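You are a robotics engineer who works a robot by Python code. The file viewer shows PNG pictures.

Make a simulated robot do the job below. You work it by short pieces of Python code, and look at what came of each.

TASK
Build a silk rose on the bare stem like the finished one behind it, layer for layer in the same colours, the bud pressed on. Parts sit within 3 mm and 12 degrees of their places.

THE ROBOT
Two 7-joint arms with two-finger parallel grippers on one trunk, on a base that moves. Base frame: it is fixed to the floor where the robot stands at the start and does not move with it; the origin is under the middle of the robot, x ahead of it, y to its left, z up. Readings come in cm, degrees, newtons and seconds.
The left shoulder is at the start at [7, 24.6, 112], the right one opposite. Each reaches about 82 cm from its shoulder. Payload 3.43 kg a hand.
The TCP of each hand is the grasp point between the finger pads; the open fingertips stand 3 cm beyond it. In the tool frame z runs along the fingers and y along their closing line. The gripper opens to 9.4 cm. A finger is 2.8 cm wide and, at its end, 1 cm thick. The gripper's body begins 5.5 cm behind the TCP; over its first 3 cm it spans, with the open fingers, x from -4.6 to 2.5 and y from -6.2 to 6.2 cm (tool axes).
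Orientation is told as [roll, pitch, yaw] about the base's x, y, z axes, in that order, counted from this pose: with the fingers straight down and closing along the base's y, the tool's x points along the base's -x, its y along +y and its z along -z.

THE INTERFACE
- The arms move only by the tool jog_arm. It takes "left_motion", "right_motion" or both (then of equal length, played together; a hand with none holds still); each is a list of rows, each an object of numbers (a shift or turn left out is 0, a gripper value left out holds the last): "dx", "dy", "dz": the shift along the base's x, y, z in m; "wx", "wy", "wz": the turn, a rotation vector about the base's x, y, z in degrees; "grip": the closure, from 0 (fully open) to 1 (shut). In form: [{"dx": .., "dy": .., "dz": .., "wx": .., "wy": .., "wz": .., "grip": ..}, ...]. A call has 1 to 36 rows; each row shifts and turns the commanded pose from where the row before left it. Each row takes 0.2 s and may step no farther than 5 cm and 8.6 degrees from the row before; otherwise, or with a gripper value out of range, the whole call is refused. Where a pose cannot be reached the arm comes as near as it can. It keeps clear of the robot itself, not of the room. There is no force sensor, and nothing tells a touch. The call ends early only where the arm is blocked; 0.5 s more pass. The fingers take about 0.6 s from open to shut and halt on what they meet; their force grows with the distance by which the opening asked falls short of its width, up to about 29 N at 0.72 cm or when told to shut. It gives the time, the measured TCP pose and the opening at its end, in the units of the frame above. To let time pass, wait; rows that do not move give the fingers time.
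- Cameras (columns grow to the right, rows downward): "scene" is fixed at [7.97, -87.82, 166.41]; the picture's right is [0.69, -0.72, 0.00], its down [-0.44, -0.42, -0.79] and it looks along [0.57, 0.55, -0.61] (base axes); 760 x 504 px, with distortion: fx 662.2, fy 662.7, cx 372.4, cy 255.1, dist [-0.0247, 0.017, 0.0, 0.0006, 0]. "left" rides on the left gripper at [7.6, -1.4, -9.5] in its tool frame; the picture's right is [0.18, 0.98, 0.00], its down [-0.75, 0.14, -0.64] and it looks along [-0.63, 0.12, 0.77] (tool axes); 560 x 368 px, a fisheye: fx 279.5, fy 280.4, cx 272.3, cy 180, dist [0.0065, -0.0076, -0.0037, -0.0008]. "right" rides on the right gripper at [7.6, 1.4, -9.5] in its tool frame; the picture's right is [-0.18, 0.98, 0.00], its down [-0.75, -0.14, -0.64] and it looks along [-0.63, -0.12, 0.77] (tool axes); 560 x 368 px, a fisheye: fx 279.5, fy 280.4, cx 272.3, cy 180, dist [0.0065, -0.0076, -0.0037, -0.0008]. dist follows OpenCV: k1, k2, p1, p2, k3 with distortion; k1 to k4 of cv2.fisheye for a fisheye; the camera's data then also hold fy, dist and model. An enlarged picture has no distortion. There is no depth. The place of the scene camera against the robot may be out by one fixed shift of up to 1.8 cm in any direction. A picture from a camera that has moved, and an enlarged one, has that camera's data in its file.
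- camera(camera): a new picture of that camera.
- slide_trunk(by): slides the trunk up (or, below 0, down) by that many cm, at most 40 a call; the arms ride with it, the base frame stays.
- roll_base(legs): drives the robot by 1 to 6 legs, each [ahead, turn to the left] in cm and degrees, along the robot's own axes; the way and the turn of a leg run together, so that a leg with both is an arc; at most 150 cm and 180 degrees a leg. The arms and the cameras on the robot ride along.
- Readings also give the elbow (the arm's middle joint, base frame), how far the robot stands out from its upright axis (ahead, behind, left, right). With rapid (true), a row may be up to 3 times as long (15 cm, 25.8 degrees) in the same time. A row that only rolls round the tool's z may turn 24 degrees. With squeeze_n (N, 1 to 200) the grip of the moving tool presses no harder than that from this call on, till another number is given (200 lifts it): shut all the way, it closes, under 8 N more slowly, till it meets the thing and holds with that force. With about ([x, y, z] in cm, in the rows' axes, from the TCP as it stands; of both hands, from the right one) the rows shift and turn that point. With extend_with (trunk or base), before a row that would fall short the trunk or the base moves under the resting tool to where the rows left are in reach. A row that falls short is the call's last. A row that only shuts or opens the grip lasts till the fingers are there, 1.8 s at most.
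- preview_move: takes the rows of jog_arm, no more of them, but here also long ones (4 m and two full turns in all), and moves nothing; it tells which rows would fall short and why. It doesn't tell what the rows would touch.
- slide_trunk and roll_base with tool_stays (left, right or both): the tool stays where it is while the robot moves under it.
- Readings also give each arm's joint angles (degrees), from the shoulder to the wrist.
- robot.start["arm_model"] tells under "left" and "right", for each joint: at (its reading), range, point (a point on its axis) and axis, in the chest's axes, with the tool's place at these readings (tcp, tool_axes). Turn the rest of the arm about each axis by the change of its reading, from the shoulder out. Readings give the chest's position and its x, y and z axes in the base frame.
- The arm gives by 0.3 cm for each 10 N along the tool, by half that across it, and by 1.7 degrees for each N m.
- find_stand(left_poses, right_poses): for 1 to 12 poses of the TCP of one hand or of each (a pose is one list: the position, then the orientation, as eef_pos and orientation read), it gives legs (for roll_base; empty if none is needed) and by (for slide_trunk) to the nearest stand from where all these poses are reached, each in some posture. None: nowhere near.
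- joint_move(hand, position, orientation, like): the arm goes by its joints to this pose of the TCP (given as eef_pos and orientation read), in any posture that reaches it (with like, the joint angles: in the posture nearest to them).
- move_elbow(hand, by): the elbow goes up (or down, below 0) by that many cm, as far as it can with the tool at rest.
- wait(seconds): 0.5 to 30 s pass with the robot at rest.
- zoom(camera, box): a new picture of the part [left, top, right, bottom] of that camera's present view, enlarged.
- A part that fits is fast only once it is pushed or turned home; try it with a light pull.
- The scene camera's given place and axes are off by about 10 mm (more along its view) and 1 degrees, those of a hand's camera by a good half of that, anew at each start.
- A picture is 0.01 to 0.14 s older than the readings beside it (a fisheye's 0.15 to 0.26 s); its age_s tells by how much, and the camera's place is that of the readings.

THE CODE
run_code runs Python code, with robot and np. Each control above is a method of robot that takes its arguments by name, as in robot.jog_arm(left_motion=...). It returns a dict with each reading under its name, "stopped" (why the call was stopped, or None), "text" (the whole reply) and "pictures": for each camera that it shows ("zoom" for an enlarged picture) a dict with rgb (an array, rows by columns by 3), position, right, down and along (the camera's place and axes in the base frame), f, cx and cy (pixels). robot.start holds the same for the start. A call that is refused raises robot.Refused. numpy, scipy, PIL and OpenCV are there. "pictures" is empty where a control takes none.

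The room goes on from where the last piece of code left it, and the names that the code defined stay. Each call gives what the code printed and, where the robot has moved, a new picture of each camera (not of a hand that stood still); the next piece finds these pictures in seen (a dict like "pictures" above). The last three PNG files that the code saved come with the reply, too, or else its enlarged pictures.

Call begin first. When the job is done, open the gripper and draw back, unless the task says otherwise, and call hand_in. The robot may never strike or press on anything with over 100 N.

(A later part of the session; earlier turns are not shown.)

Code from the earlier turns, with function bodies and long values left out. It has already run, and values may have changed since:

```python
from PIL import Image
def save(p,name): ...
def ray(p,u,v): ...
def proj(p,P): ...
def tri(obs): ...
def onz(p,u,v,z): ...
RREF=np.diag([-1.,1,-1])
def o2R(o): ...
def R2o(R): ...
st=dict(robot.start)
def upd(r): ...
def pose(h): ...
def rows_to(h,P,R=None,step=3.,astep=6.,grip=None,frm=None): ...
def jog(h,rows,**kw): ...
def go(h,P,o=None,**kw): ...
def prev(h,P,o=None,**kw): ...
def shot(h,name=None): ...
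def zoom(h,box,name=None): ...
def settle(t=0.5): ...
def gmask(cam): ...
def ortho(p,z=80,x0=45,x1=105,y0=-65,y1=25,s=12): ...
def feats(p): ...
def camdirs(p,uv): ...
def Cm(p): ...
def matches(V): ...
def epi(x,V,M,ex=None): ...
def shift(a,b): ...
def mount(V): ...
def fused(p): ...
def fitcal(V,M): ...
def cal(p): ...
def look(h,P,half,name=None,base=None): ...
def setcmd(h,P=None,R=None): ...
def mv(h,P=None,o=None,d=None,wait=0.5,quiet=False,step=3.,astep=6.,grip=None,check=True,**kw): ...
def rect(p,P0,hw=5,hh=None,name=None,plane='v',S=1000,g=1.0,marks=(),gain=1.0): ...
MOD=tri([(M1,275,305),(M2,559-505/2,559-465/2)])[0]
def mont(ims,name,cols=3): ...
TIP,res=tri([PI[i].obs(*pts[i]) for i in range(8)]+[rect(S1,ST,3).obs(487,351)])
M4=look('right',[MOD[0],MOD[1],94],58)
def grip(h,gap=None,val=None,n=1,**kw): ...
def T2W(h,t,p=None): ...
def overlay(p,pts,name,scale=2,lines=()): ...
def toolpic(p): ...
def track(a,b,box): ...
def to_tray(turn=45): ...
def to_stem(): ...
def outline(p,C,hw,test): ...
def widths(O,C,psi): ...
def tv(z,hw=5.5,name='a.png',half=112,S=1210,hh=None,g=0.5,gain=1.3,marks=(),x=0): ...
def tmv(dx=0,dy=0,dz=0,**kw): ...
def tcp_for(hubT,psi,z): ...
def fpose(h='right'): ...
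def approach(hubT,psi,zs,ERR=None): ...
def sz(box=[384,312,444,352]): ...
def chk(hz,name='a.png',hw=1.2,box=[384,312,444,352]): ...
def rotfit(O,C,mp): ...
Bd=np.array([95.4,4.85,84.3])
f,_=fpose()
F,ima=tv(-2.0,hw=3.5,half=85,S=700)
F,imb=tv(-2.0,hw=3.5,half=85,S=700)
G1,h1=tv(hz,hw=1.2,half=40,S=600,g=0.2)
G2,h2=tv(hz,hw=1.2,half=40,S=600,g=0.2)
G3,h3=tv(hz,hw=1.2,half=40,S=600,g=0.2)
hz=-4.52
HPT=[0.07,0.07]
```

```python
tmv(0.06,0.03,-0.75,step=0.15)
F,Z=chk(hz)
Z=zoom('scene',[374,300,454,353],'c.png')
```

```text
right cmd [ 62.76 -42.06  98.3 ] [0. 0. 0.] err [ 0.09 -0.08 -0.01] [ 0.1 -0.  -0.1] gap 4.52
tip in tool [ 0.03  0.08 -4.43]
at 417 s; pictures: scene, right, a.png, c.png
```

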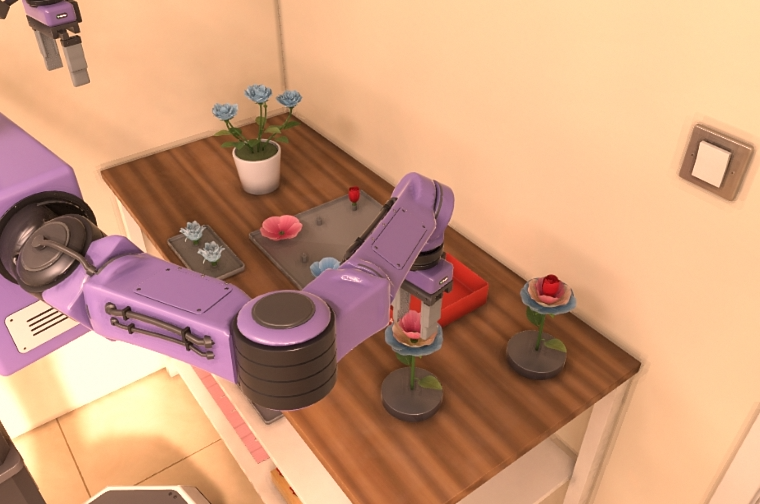

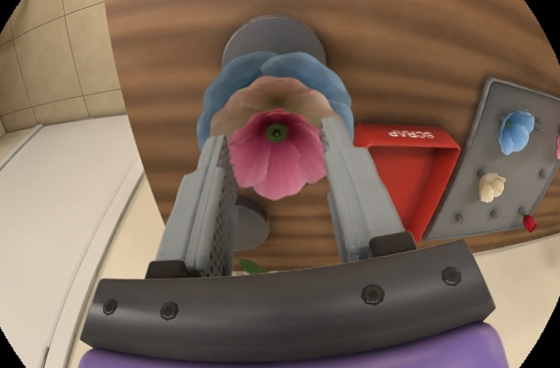

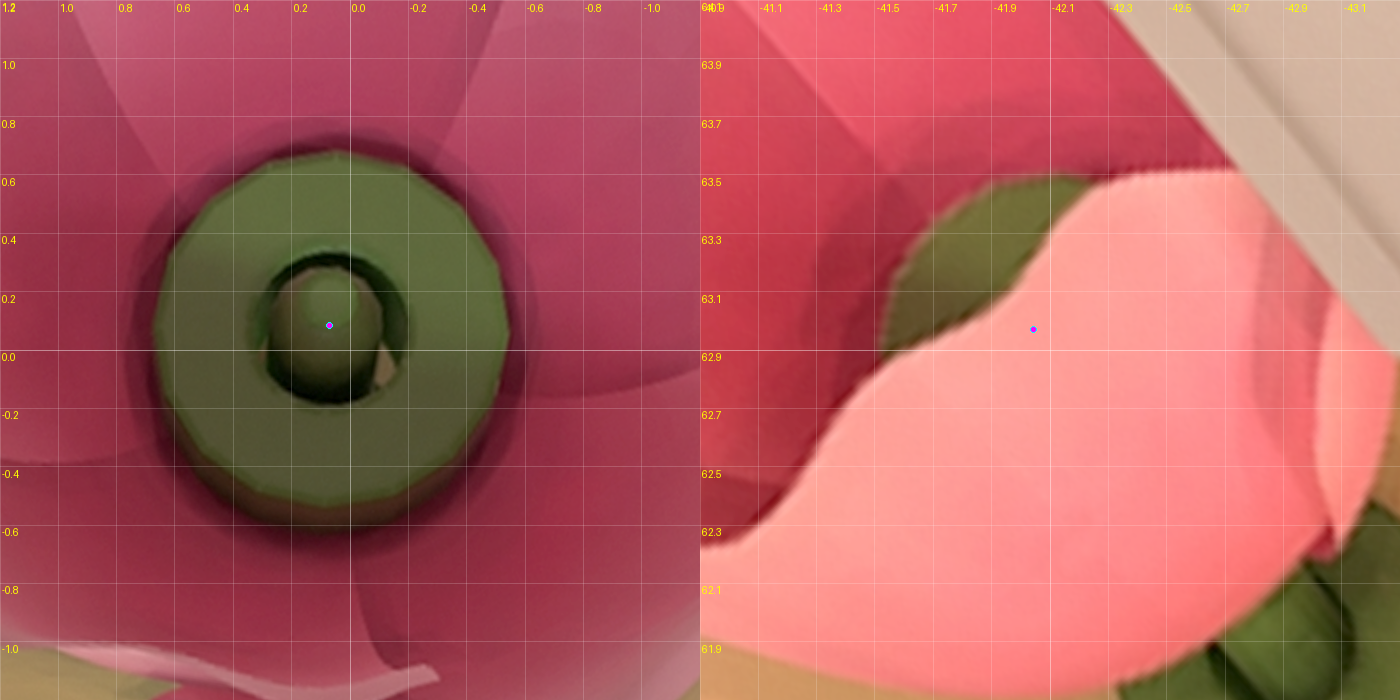

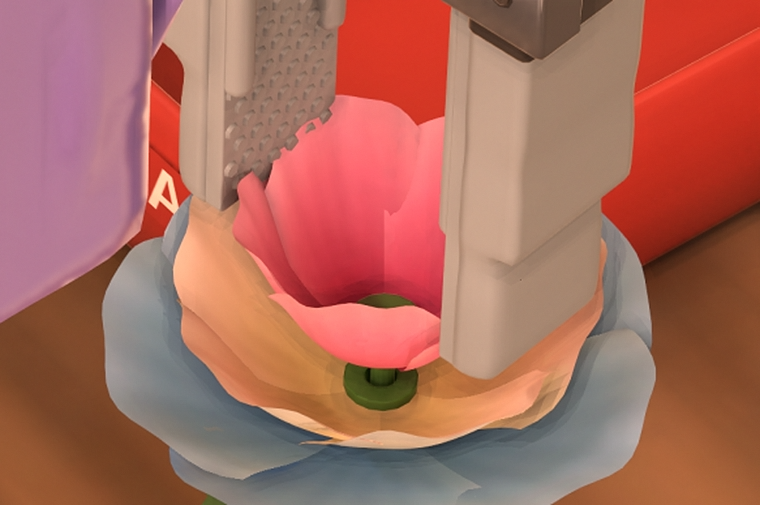

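```python
tmv(0,0,-0.65,step=0.2)
Z=zoom('scene',[374,300,454,353],'b.png')
grip('right',5.5,squeeze_n=30)
F,Z=chk(hz)
tmv(0,0,1.5,step=0.3)
tmv(0,0,6,step=1.5)
Z=zoom('scene',[374,300,454,353],'c.png')
```

```text
right cmd [ 62.76 -42.06  97.65] [0. 0. 0.] err [ 0.01 -0.16  0.04] [ 0.1 -0.  -0.1] gap 4.52
gap 5.53
tip in tool [ 0.05  0.09 -3.74]
right cmd [ 62.76 -42.06  99.15] [0. 0. 0.] err [ 0.07  0.02 -0.02] [ 0.1 -0.  -0.1] gap 5.53
right cmd [ 62.76 -42.06 105.15] [0. 0. 0.] err [-0.   -0.09  0.12] [ 0.1 -0.  -0.1] gap 5.53
at 424 s; pictures: scene, right, b.png, a.png, c.png
```

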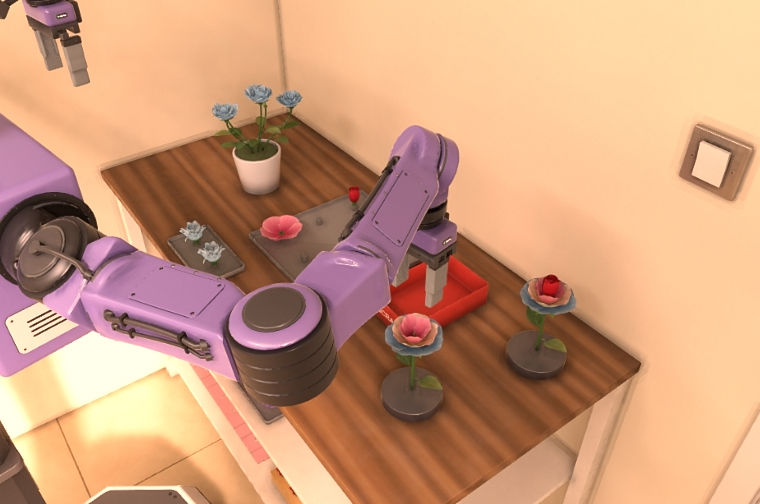

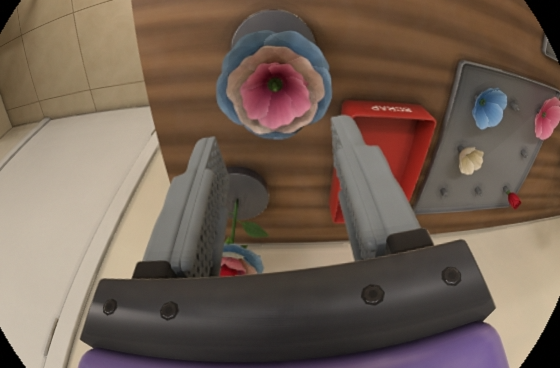

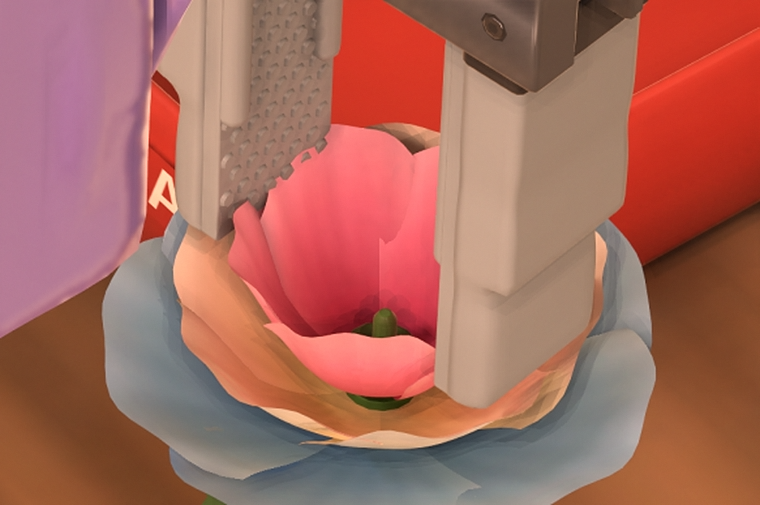

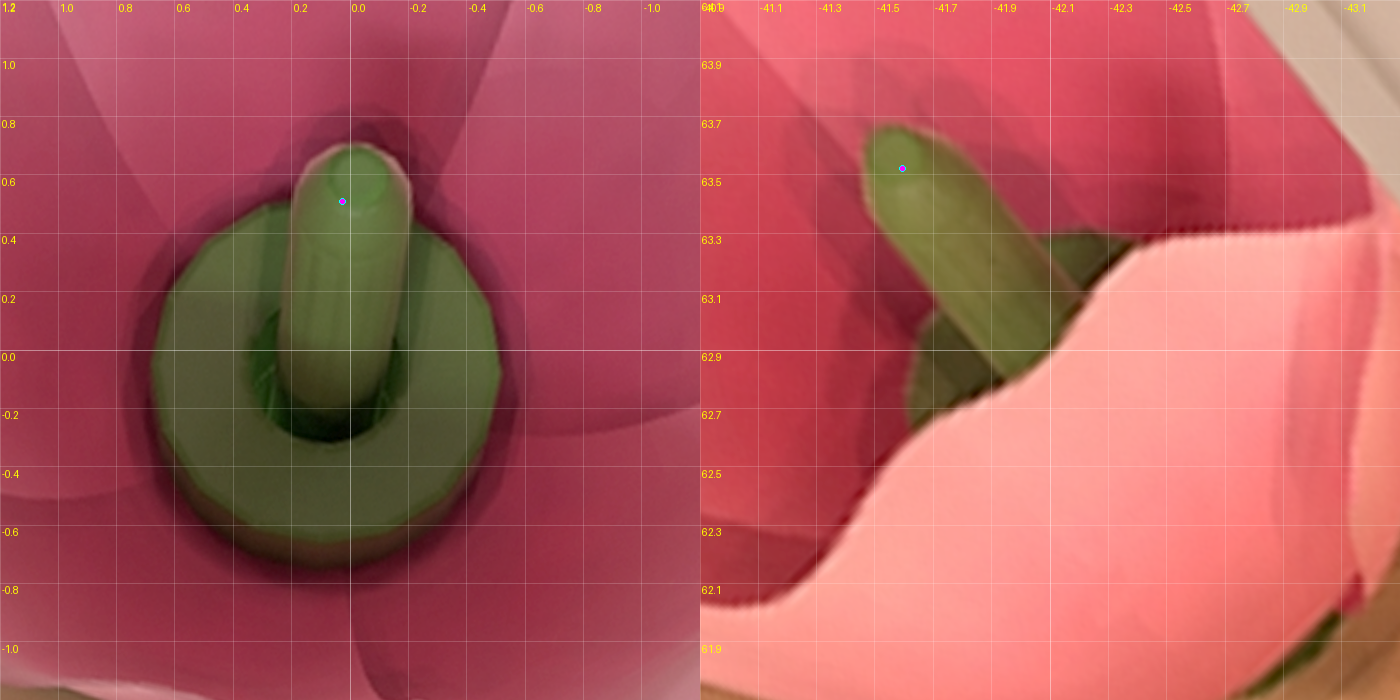

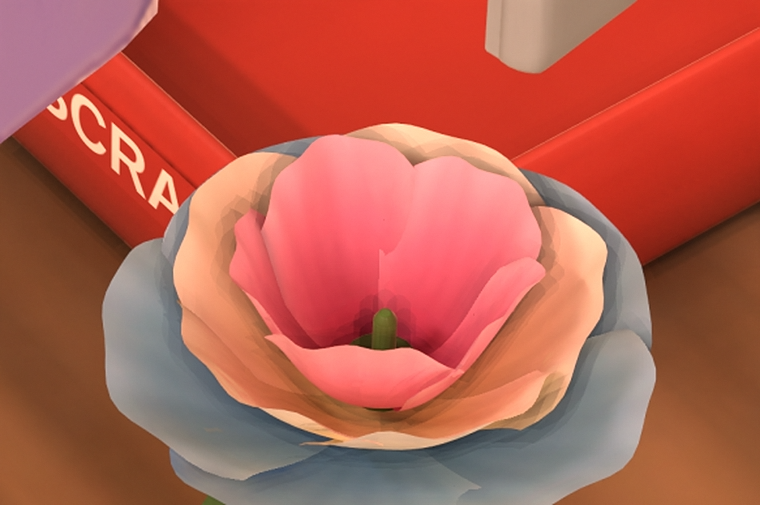

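```python
to_tray(56)
UV=[]
mv('right',[90,-2,100],[0,0,0],quiet=True)
for P,o in [([95.3,4.85,93],[0,0,0]),([95.3,4.85,92],[0,0,80]),([95,3,92],[0,0,-40])]:
    mv('right',P,o);UV.append(look('right',Bd-[0,0,1.5],42))
mont([rect(p,Bd,2.5,plane='h',S=700,g=0.5,gain=1.3) for p in UV]+[rect(M4,[MOD[0],MOD[1],97.1],2.5,plane='h',S=700,g=0.5,gain=1.3)],'a.png',2)
```

```text
[16.89, 0.33, 55.9] [77.89, -14.94, 105.03] [0.0, 0.2, 10.4] [52.51, -33.2, 111.43] [120.2, 131.4, 82.9, 117.4, -39.5, -149.2, 91.9] 5.53
right cmd [95.3   4.85 93.  ] [0. 0. 0.] err [ 0.08  0.01 -0.04] [-0.1 -0.2  0.1] gap 5.53
right cmd [95.3   4.85 92.  ] [ 0.  0. 80.] err [0.08 0.07 0.  ] [ 0.1  -0.02 -0.1 ] gap 5.53
right cmd [95.  3. 92.] [  0.   0. -40.] err [0.27 0.14 0.02] [ 0.05  0.22 -0.1 ] gap 5.53
at 450 s; pictures: scene, right, left, a.png
```

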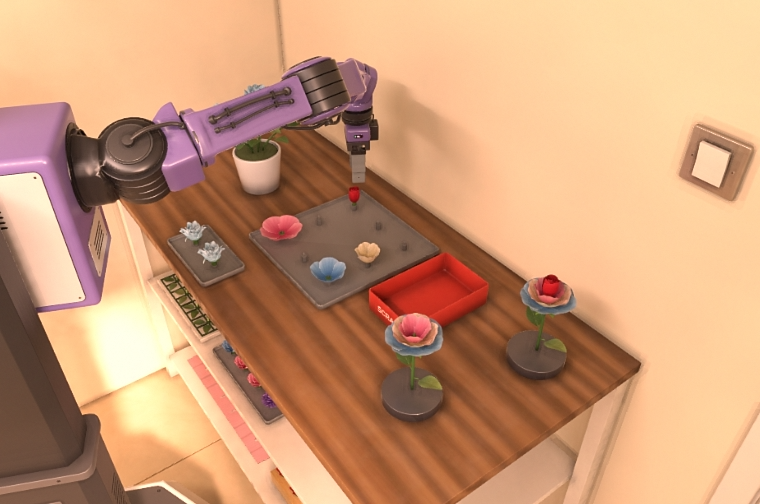

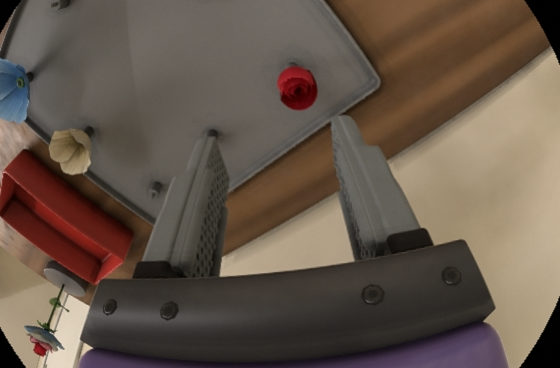

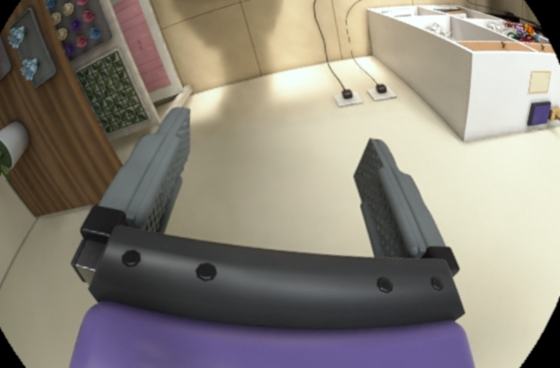

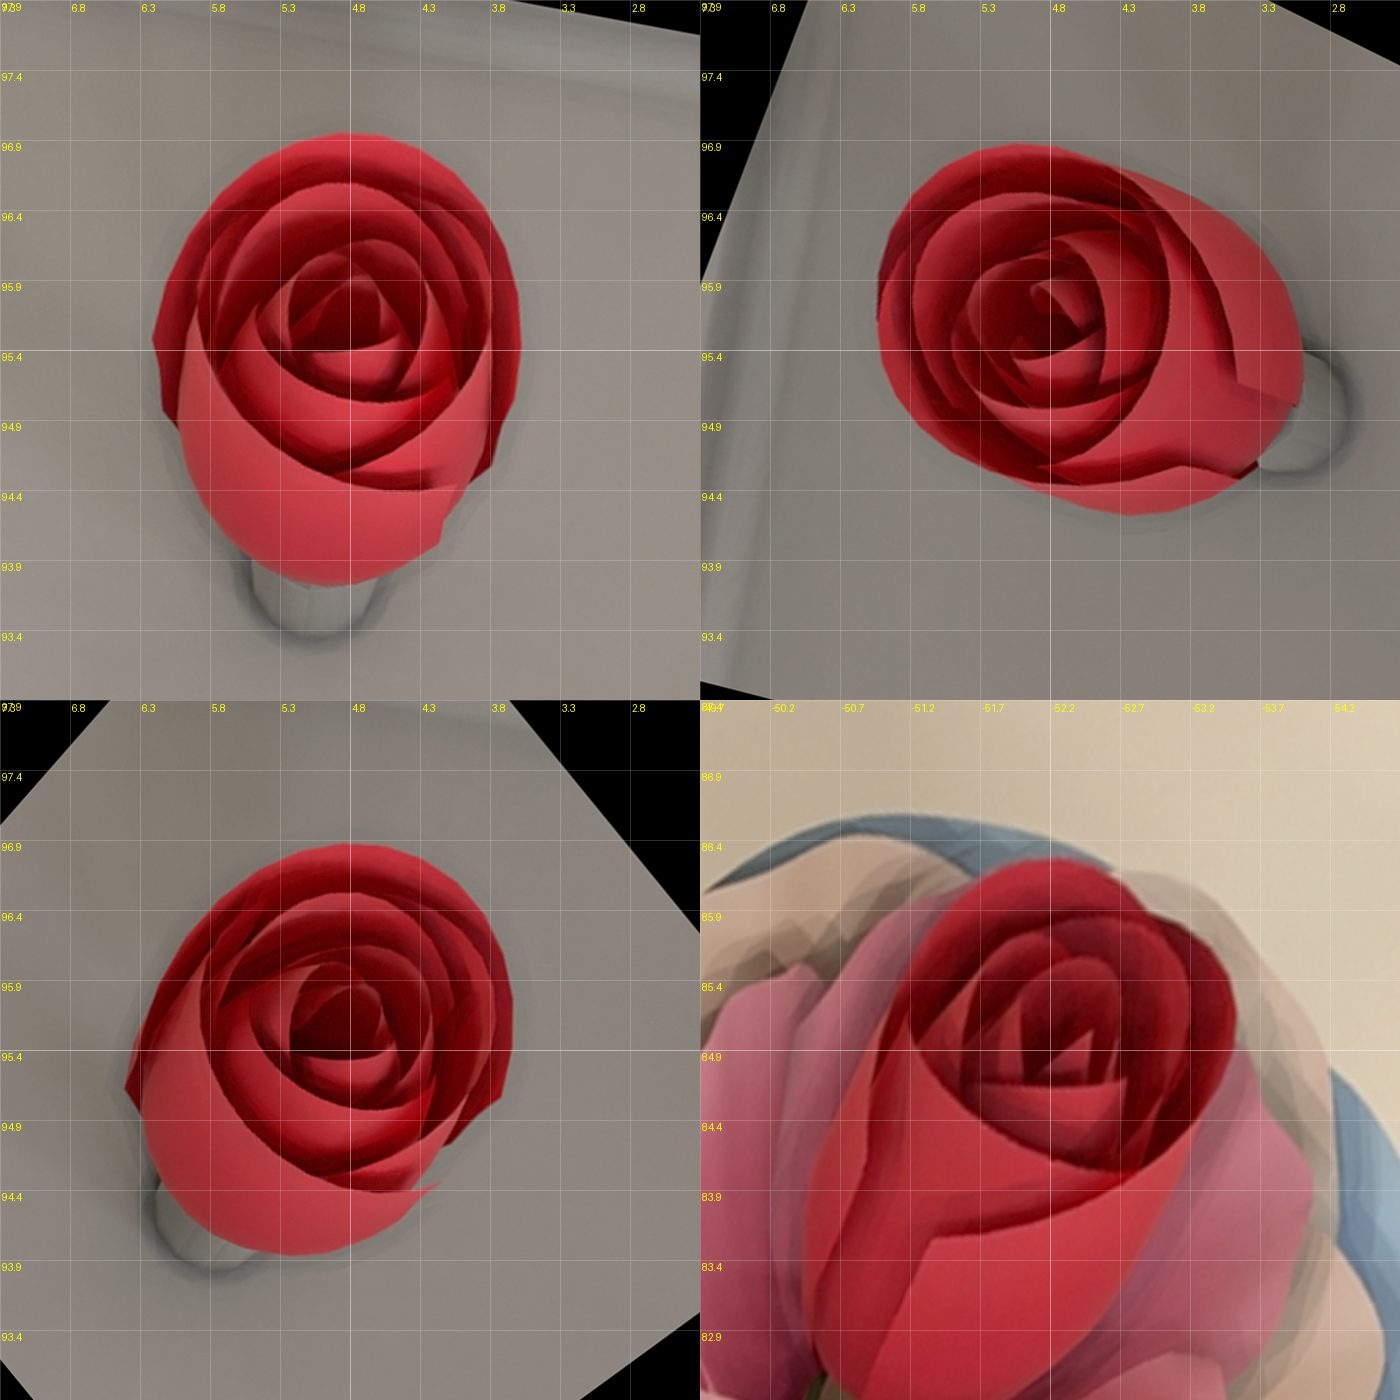

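```python
grip('right',3.8)
mv('right',[95.5,4.85,90],[0,0,0])
mv('right',[95.5,4.85,87.4],step=1)
f,_=fpose();print(f)
F,ima=tv(84.3-f[2],hw=2.5,half=60,S=700,x=-0.5)
F,imb=tv(80.05-f[2],hw=2.5,half=60,S=700,x=0.5);mont([ima,imb],'a.png',2)
```

```text
gap 3.83
right cmd [95.5   4.85 90.  ] [0. 0. 0.] err [0.08 0.2  0.  ] [ 0.1  0.1 -0.3] gap 3.83
right cmd [95.5   4.85 87.4 ] [0. 0. 0.] err [0.18 0.15 0.09] [ 0.2  0.1 -0.2] gap 3.83
[95.73  4.96 87.47]
at 455 s; pictures: scene, right, a.png
```

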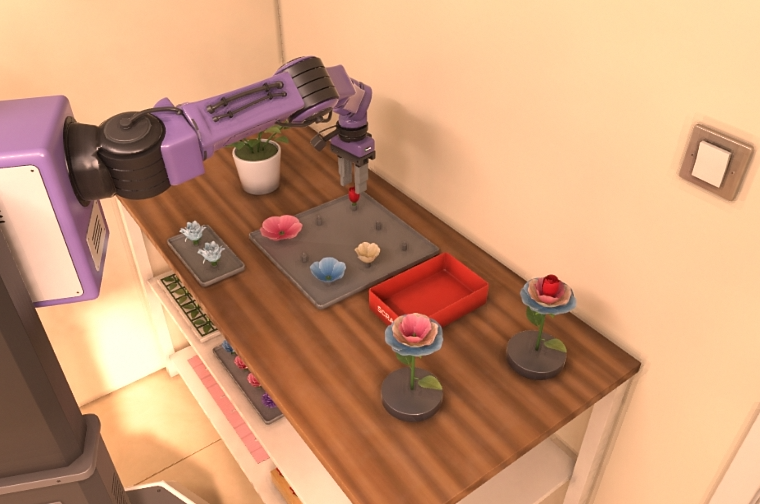

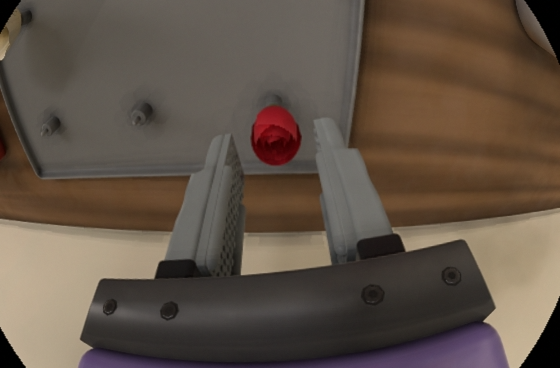

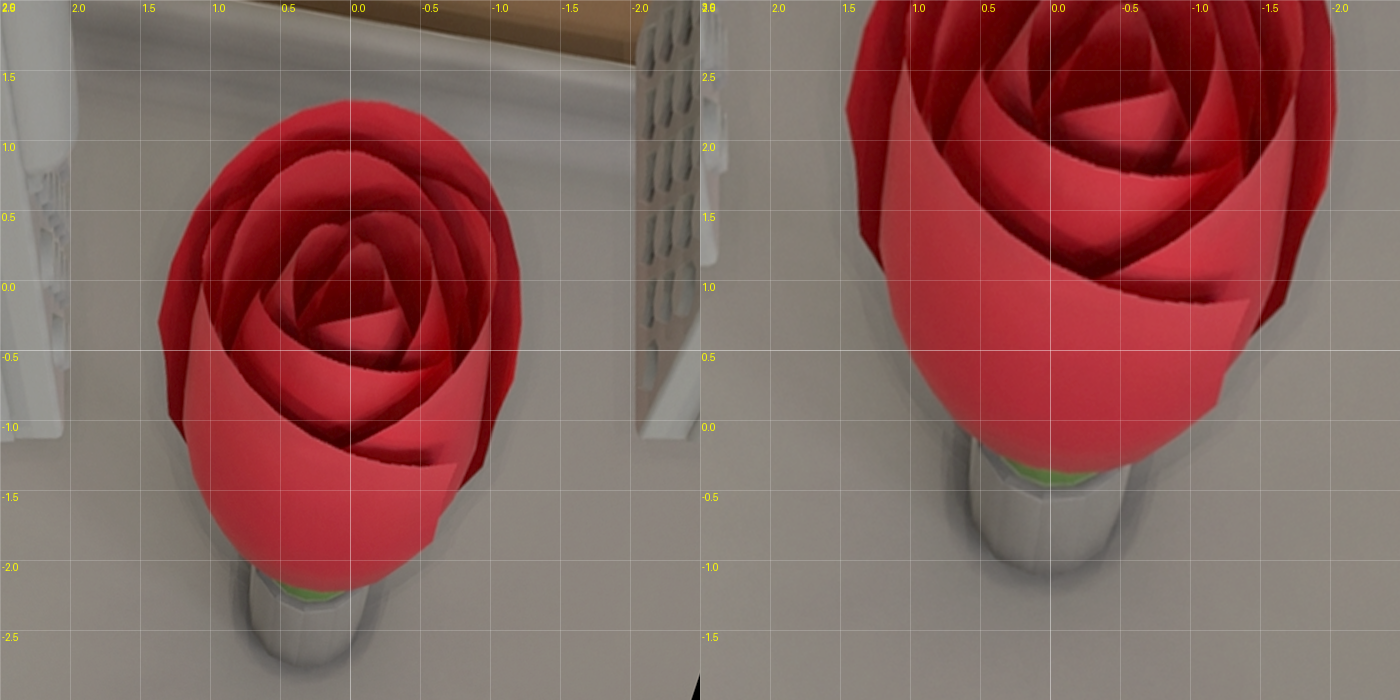

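```python
tmv(0,-0.02,-2.0,step=0.4)
f,_=fpose();bz=80.05-f[2];print(f,bz)
F,ima=tv(bz,hw=2,half=50,S=600,x=0.5,g=0.2)
Za=zoom('scene',[324,175,384,215])
grip('right',val=1,squeeze_n=5);settle(1);print(st['right_finger_gap'])
grip('right',val=1,squeeze_n=12);settle(0.5);print(st['right_finger_gap'])
F,imb=tv(bz,hw=2,half=50,S=600,x=0.5,g=0.2)
Zb=zoom('scene',[324,175,384,215])
mont([ima,imb],'a.png',2);mont([Image.fromarray(z['rgb']) for z in (Za,Zb)],'b.png',2)
```

```text
right cmd [95.5   4.83 85.4 ] [0. 0. 0.] err [ 0.18  0.11 -0.02] [ 0.2  0.1 -0.2] gap 3.83
[95.65  4.87 85.44] -5.3939977314849585
gap 2.54
2.54
gap 2.55
2.55
at 461 s; pictures: scene, right, a.png, b.png
```

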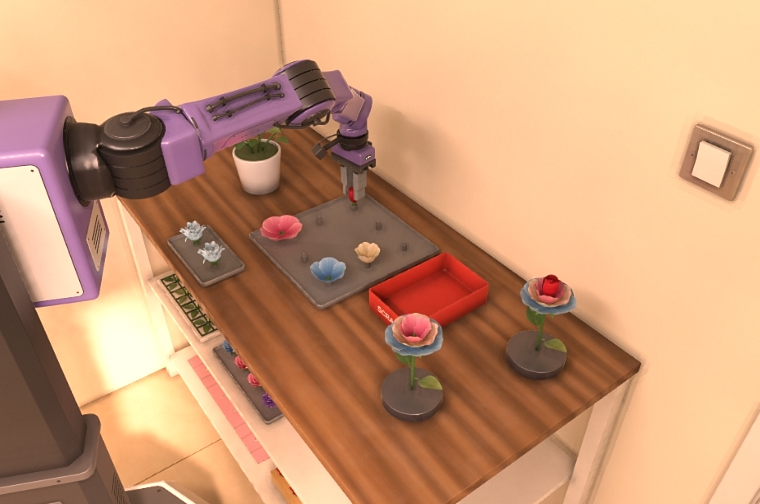

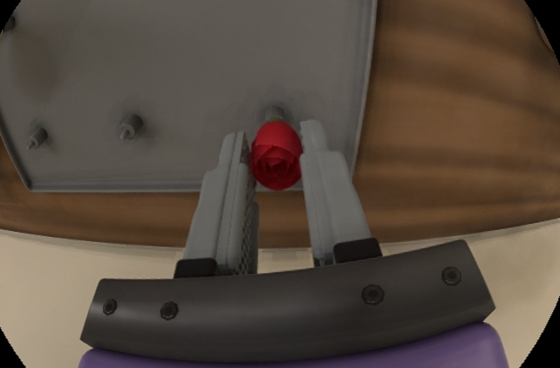

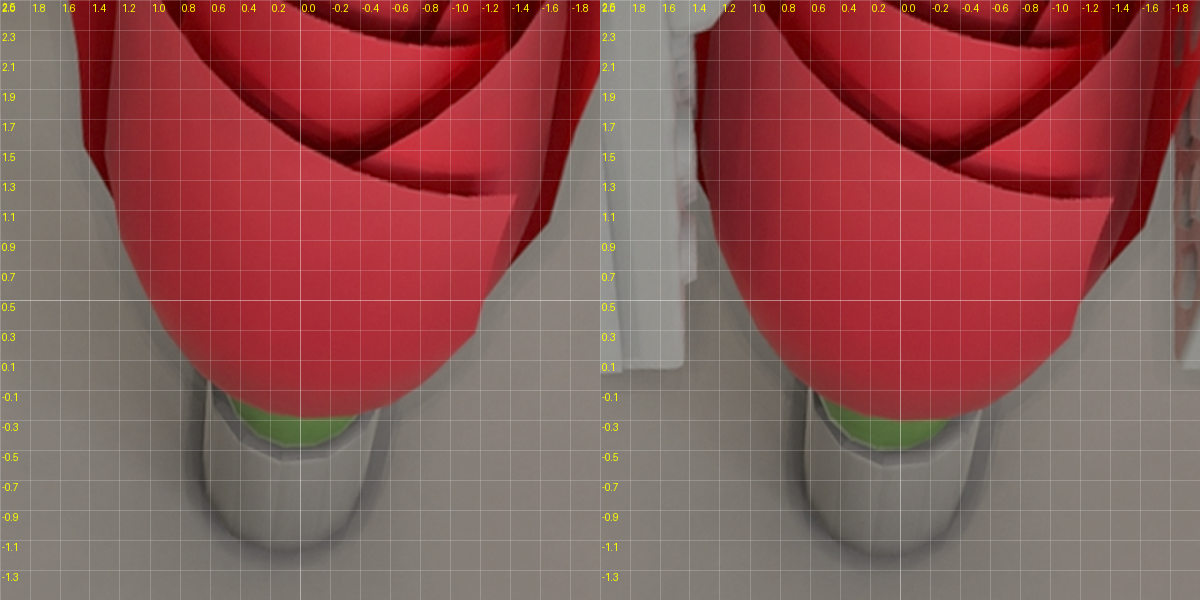

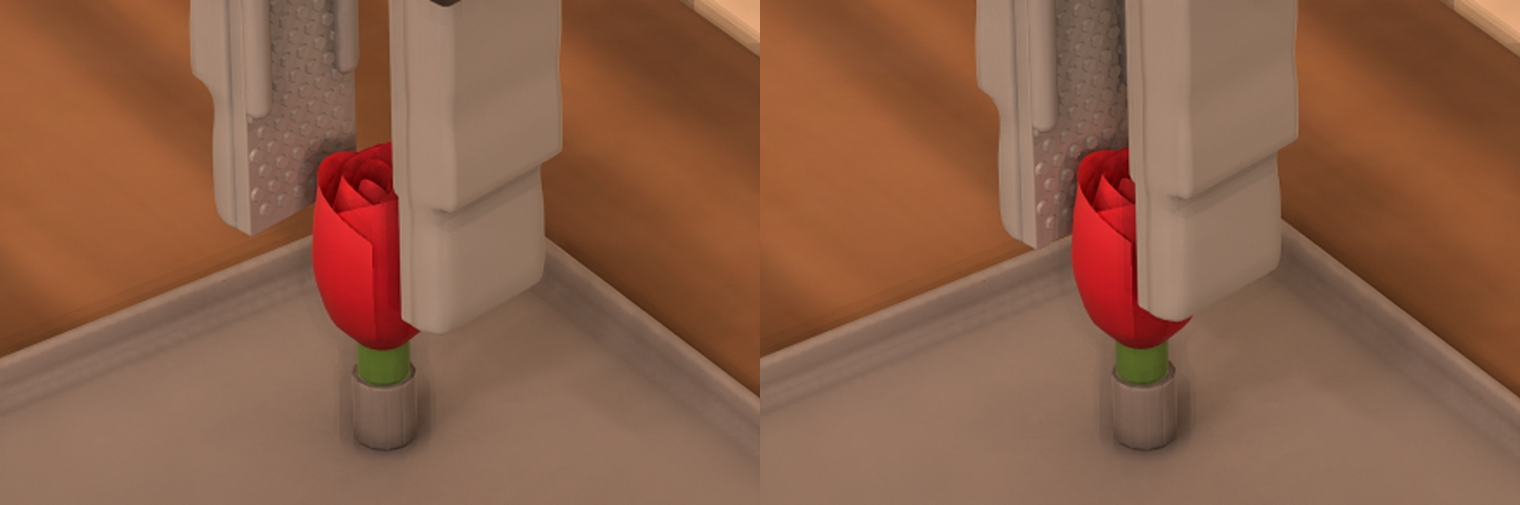

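```python
tmv(0,0,0.8,step=0.15)
tmv(0,0,1.2,step=0.3)
F,imc=tv(bz,hw=2,half=50,S=600,x=0.5,g=0.2)
Zc=zoom('scene',[324,172,384,212],'b.png')
assert st['right_finger_gap']>2.3
mv('right',[93,2,95],step=1.5)
mv('right',[78,-15,106],[0,0,0],step=1.5,astep=4)
to_stem()
mv('right',[68,-33,106],[0,0,20],step=1.5,astep=4)
mv('right',[62.86,-42.1,104],[0,0,40],step=1.5,astep=4);print(st['right_joint angles'],st['right_elbow'])
F,imd=tv(bz,hw=2,half=50,S=600,x=0.5,g=0.2);mont([imb,imc,imd],'a.png',3)
Z=zoom('scene',[364,275,474,348],'c.png')
```

```text
right cmd [95.5   4.83 86.2 ] [0. 0. 0.] err [0.19 0.12 0.05] [ 0.2  0.1 -0.3] gap 2.55
right cmd [95.5   4.83 87.4 ] [0. 0. 0.] err [ 0.21  0.22 -0.01] [ 0.2  0.1 -0.3] gap 2.55
right cmd [93.  2. 95.] [0. 0. 0.] err [0.17 0.18 0.02] [ 0.2  0.1 -0.3] gap 2.55
right cmd [ 78. -15. 106.] [0. 0. 0.] err [0.15 0.19 0.14] [ 0.2  0.1 -0.3] gap 2.55
[16.94, 0.01, -0.2] [78.19, -15.06, 106.12] [0.0, -0.1, -0.3] [50.6, -34.29, 126.06] [102.8, 25.4, 76.7, 67.4, -42.8, -106.0, 74.2] 2.55
right cmd [ 68. -33. 106.] [ 0.  0. 20.] err [-0.11  0.06  0.01] [-0.26  0.12 -0.2 ] gap 2.55
right cmd [ 62.86 -42.1  104.  ] [ 0.  0. 40.] err [-0.17  0.12  0.1 ] [-0.09 -0.21 -0.2 ] gap 2.55
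[104.9, 81.6, 78.1, 105.7, -50.6, -112.4, 20.9] [30.69, -52.7, 121.59]
at 487 s; pictures: scene, right, left, b.png, a.png, c.png
```

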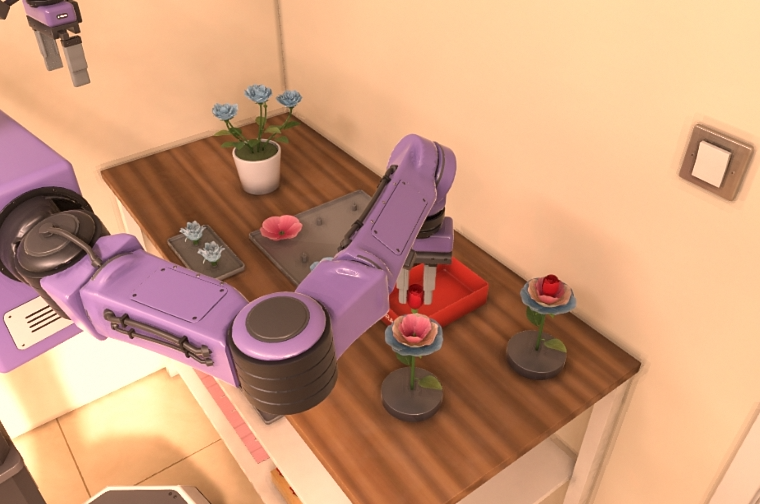

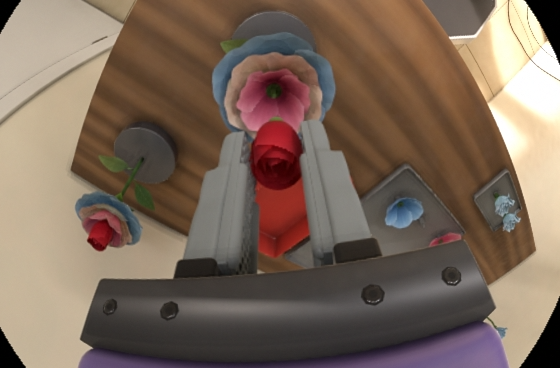

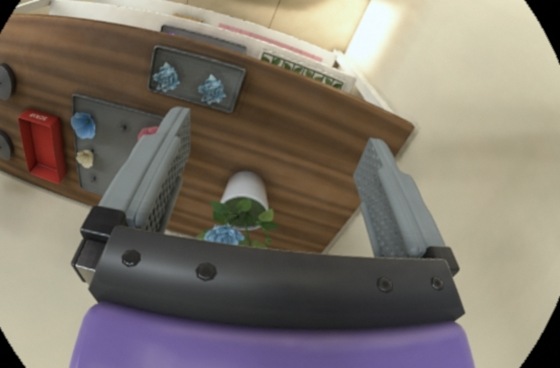

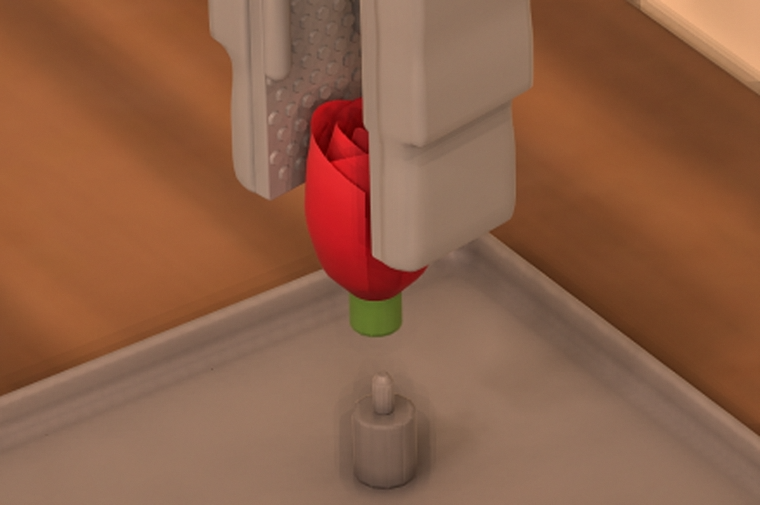

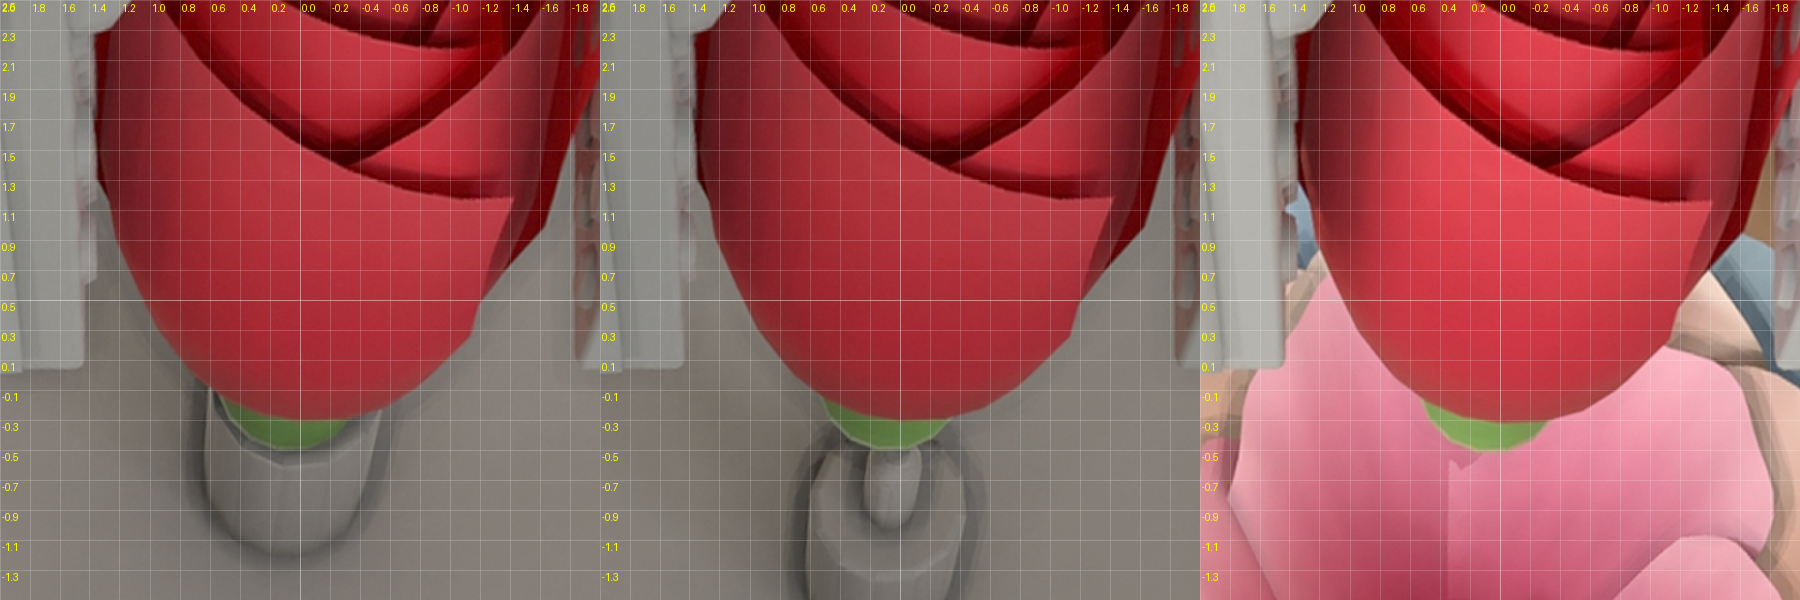

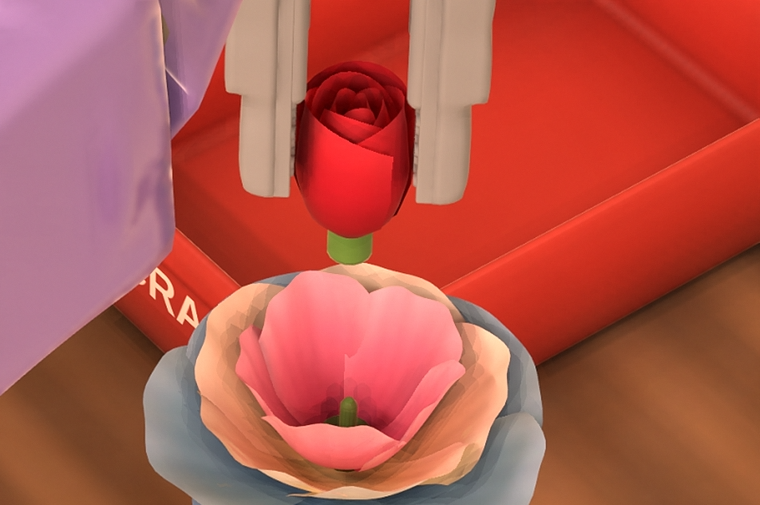

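```python
BT=[0.0,0.06]
mv('right',tcp_for(BT,-80,104),[0,0,-80],astep=5)
E=approach(BT,-80,[103.3,102.6,102,101.4,100.9])
def chkb(name='a.png'):
    F=look('right',T2W('right',[0,0,-bz+0.5]),40)
    tp=toolpic(F);P,R=fpose();tipT=RREF@R.T@(TIP-P);print('tip in tool',tipT,'TCP',P)
    a=rect(tp,[-0.4,0,bz],1.2,plane='h',S=700,g=0.2,gain=1.3,marks=[tipT,[BT[0],BT[1],tipT[2]]])
    Z=sz([384,305,444,345]);b=rect(Z,[TIP[0],TIP[1],94.6],2,plane='v',S=700,g=0.25,gain=1.3,marks=[TIP,P+R@RREF@np.array([BT[0],BT[1],bz])])
    mont([a,b],name,2);return F,Z
F,Z=chkb()
```

```text
right cmd [ 62.8  -42.11 104.  ] [  0.   0. -80.] err [-0.07 -0.02 -0.13] [ 0.15  0.33 -0.1 ] gap 2.55
z 103.3 off target [-0.27 -0.03 -0.16] bias [-0.27 -0.03 -0.16]
z 102.6 off target [ 0.09 -0.07 -0.02] bias [-0.18 -0.1  -0.18]
z 102 off target [-0.04  0.02  0.14] bias [-0.26 -0.04 -0.03]
z 101.4 off target [0.13 0.07 0.05] bias [-0.11  0.01 -0.07]
z 100.9 off target [ 0.02  0.01 -0.01] bias [-0.19 -0.03 -0.12]
tip in tool [ 0.03  0.08 -6.95] TCP [ 62.82 -42.1  100.89]
at 500 s; pictures: scene, right, a.png
```

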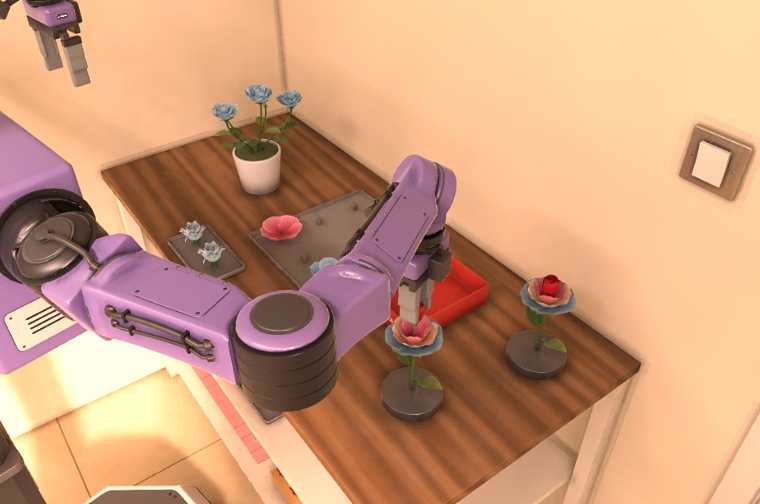

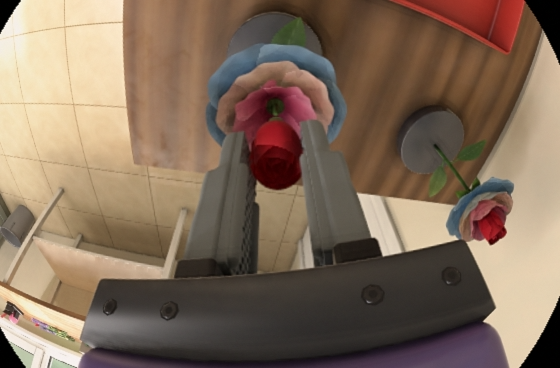

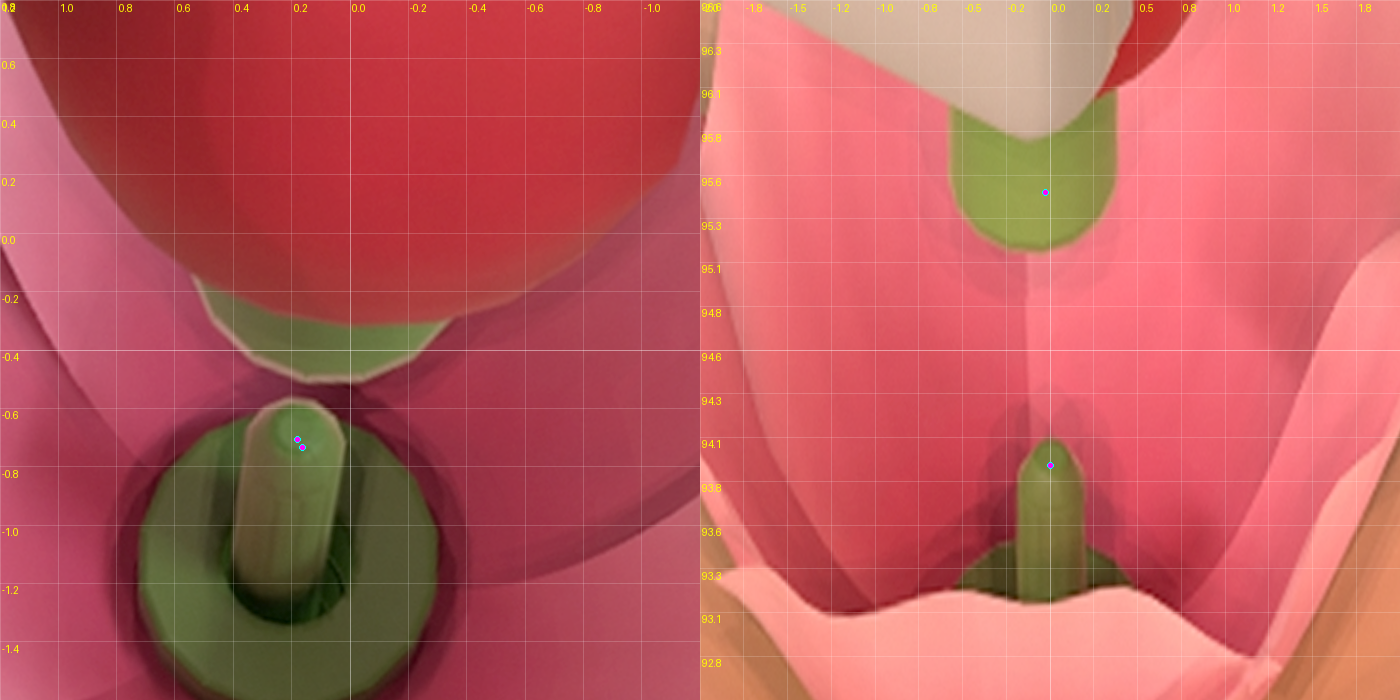

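```python
tmv(0.09,0.02,-1.2,step=0.25)
F,Z=chkb()
```

```text
right cmd [ 63.04 -42.15  99.81] [  0.   0. -80.] err [-0.06  0.02 -0.08] [ 0.15  0.33 -0.1 ] gap 2.55
tip in tool [-0.11 -0.03 -5.81] TCP [ 62.94 -42.22  99.74]
at 501 s; pictures: scene, right, a.png
```

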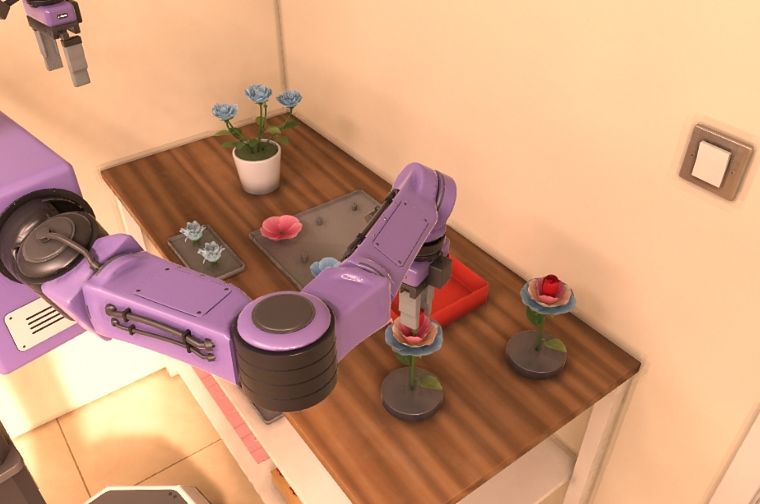

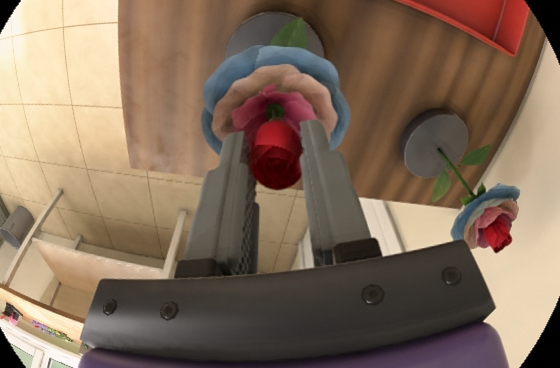

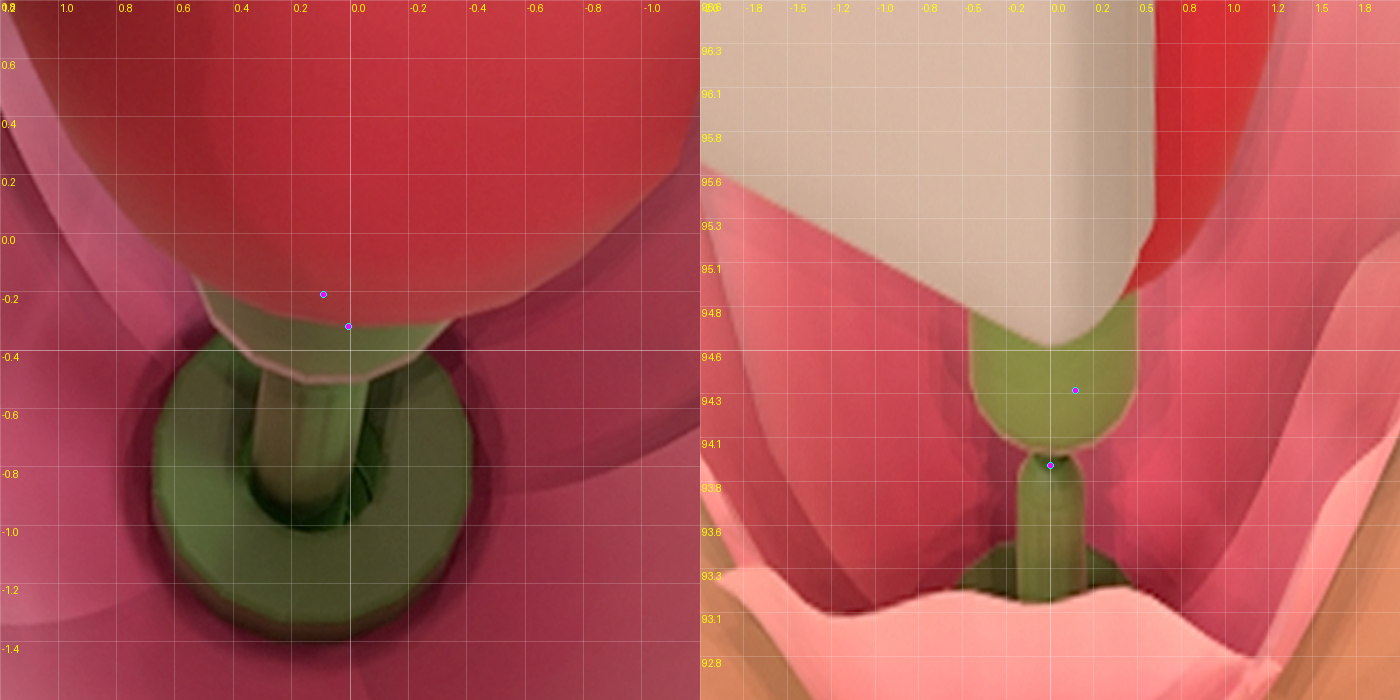

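```python
tmv(0,0,-0.85,step=0.12)
F,Z=chkb()
```

```text
right cmd [ 63.04 -42.15  98.96] [  0.   0. -80.] err [-0.08 -0.05 -0.08] [ 0.15  0.33 -0.1 ] gap 2.54
tip in tool [-0.05 -0.   -4.9 ] TCP [ 62.9  -42.16  98.83]
at 504 s; pictures: scene, right, a.png
```

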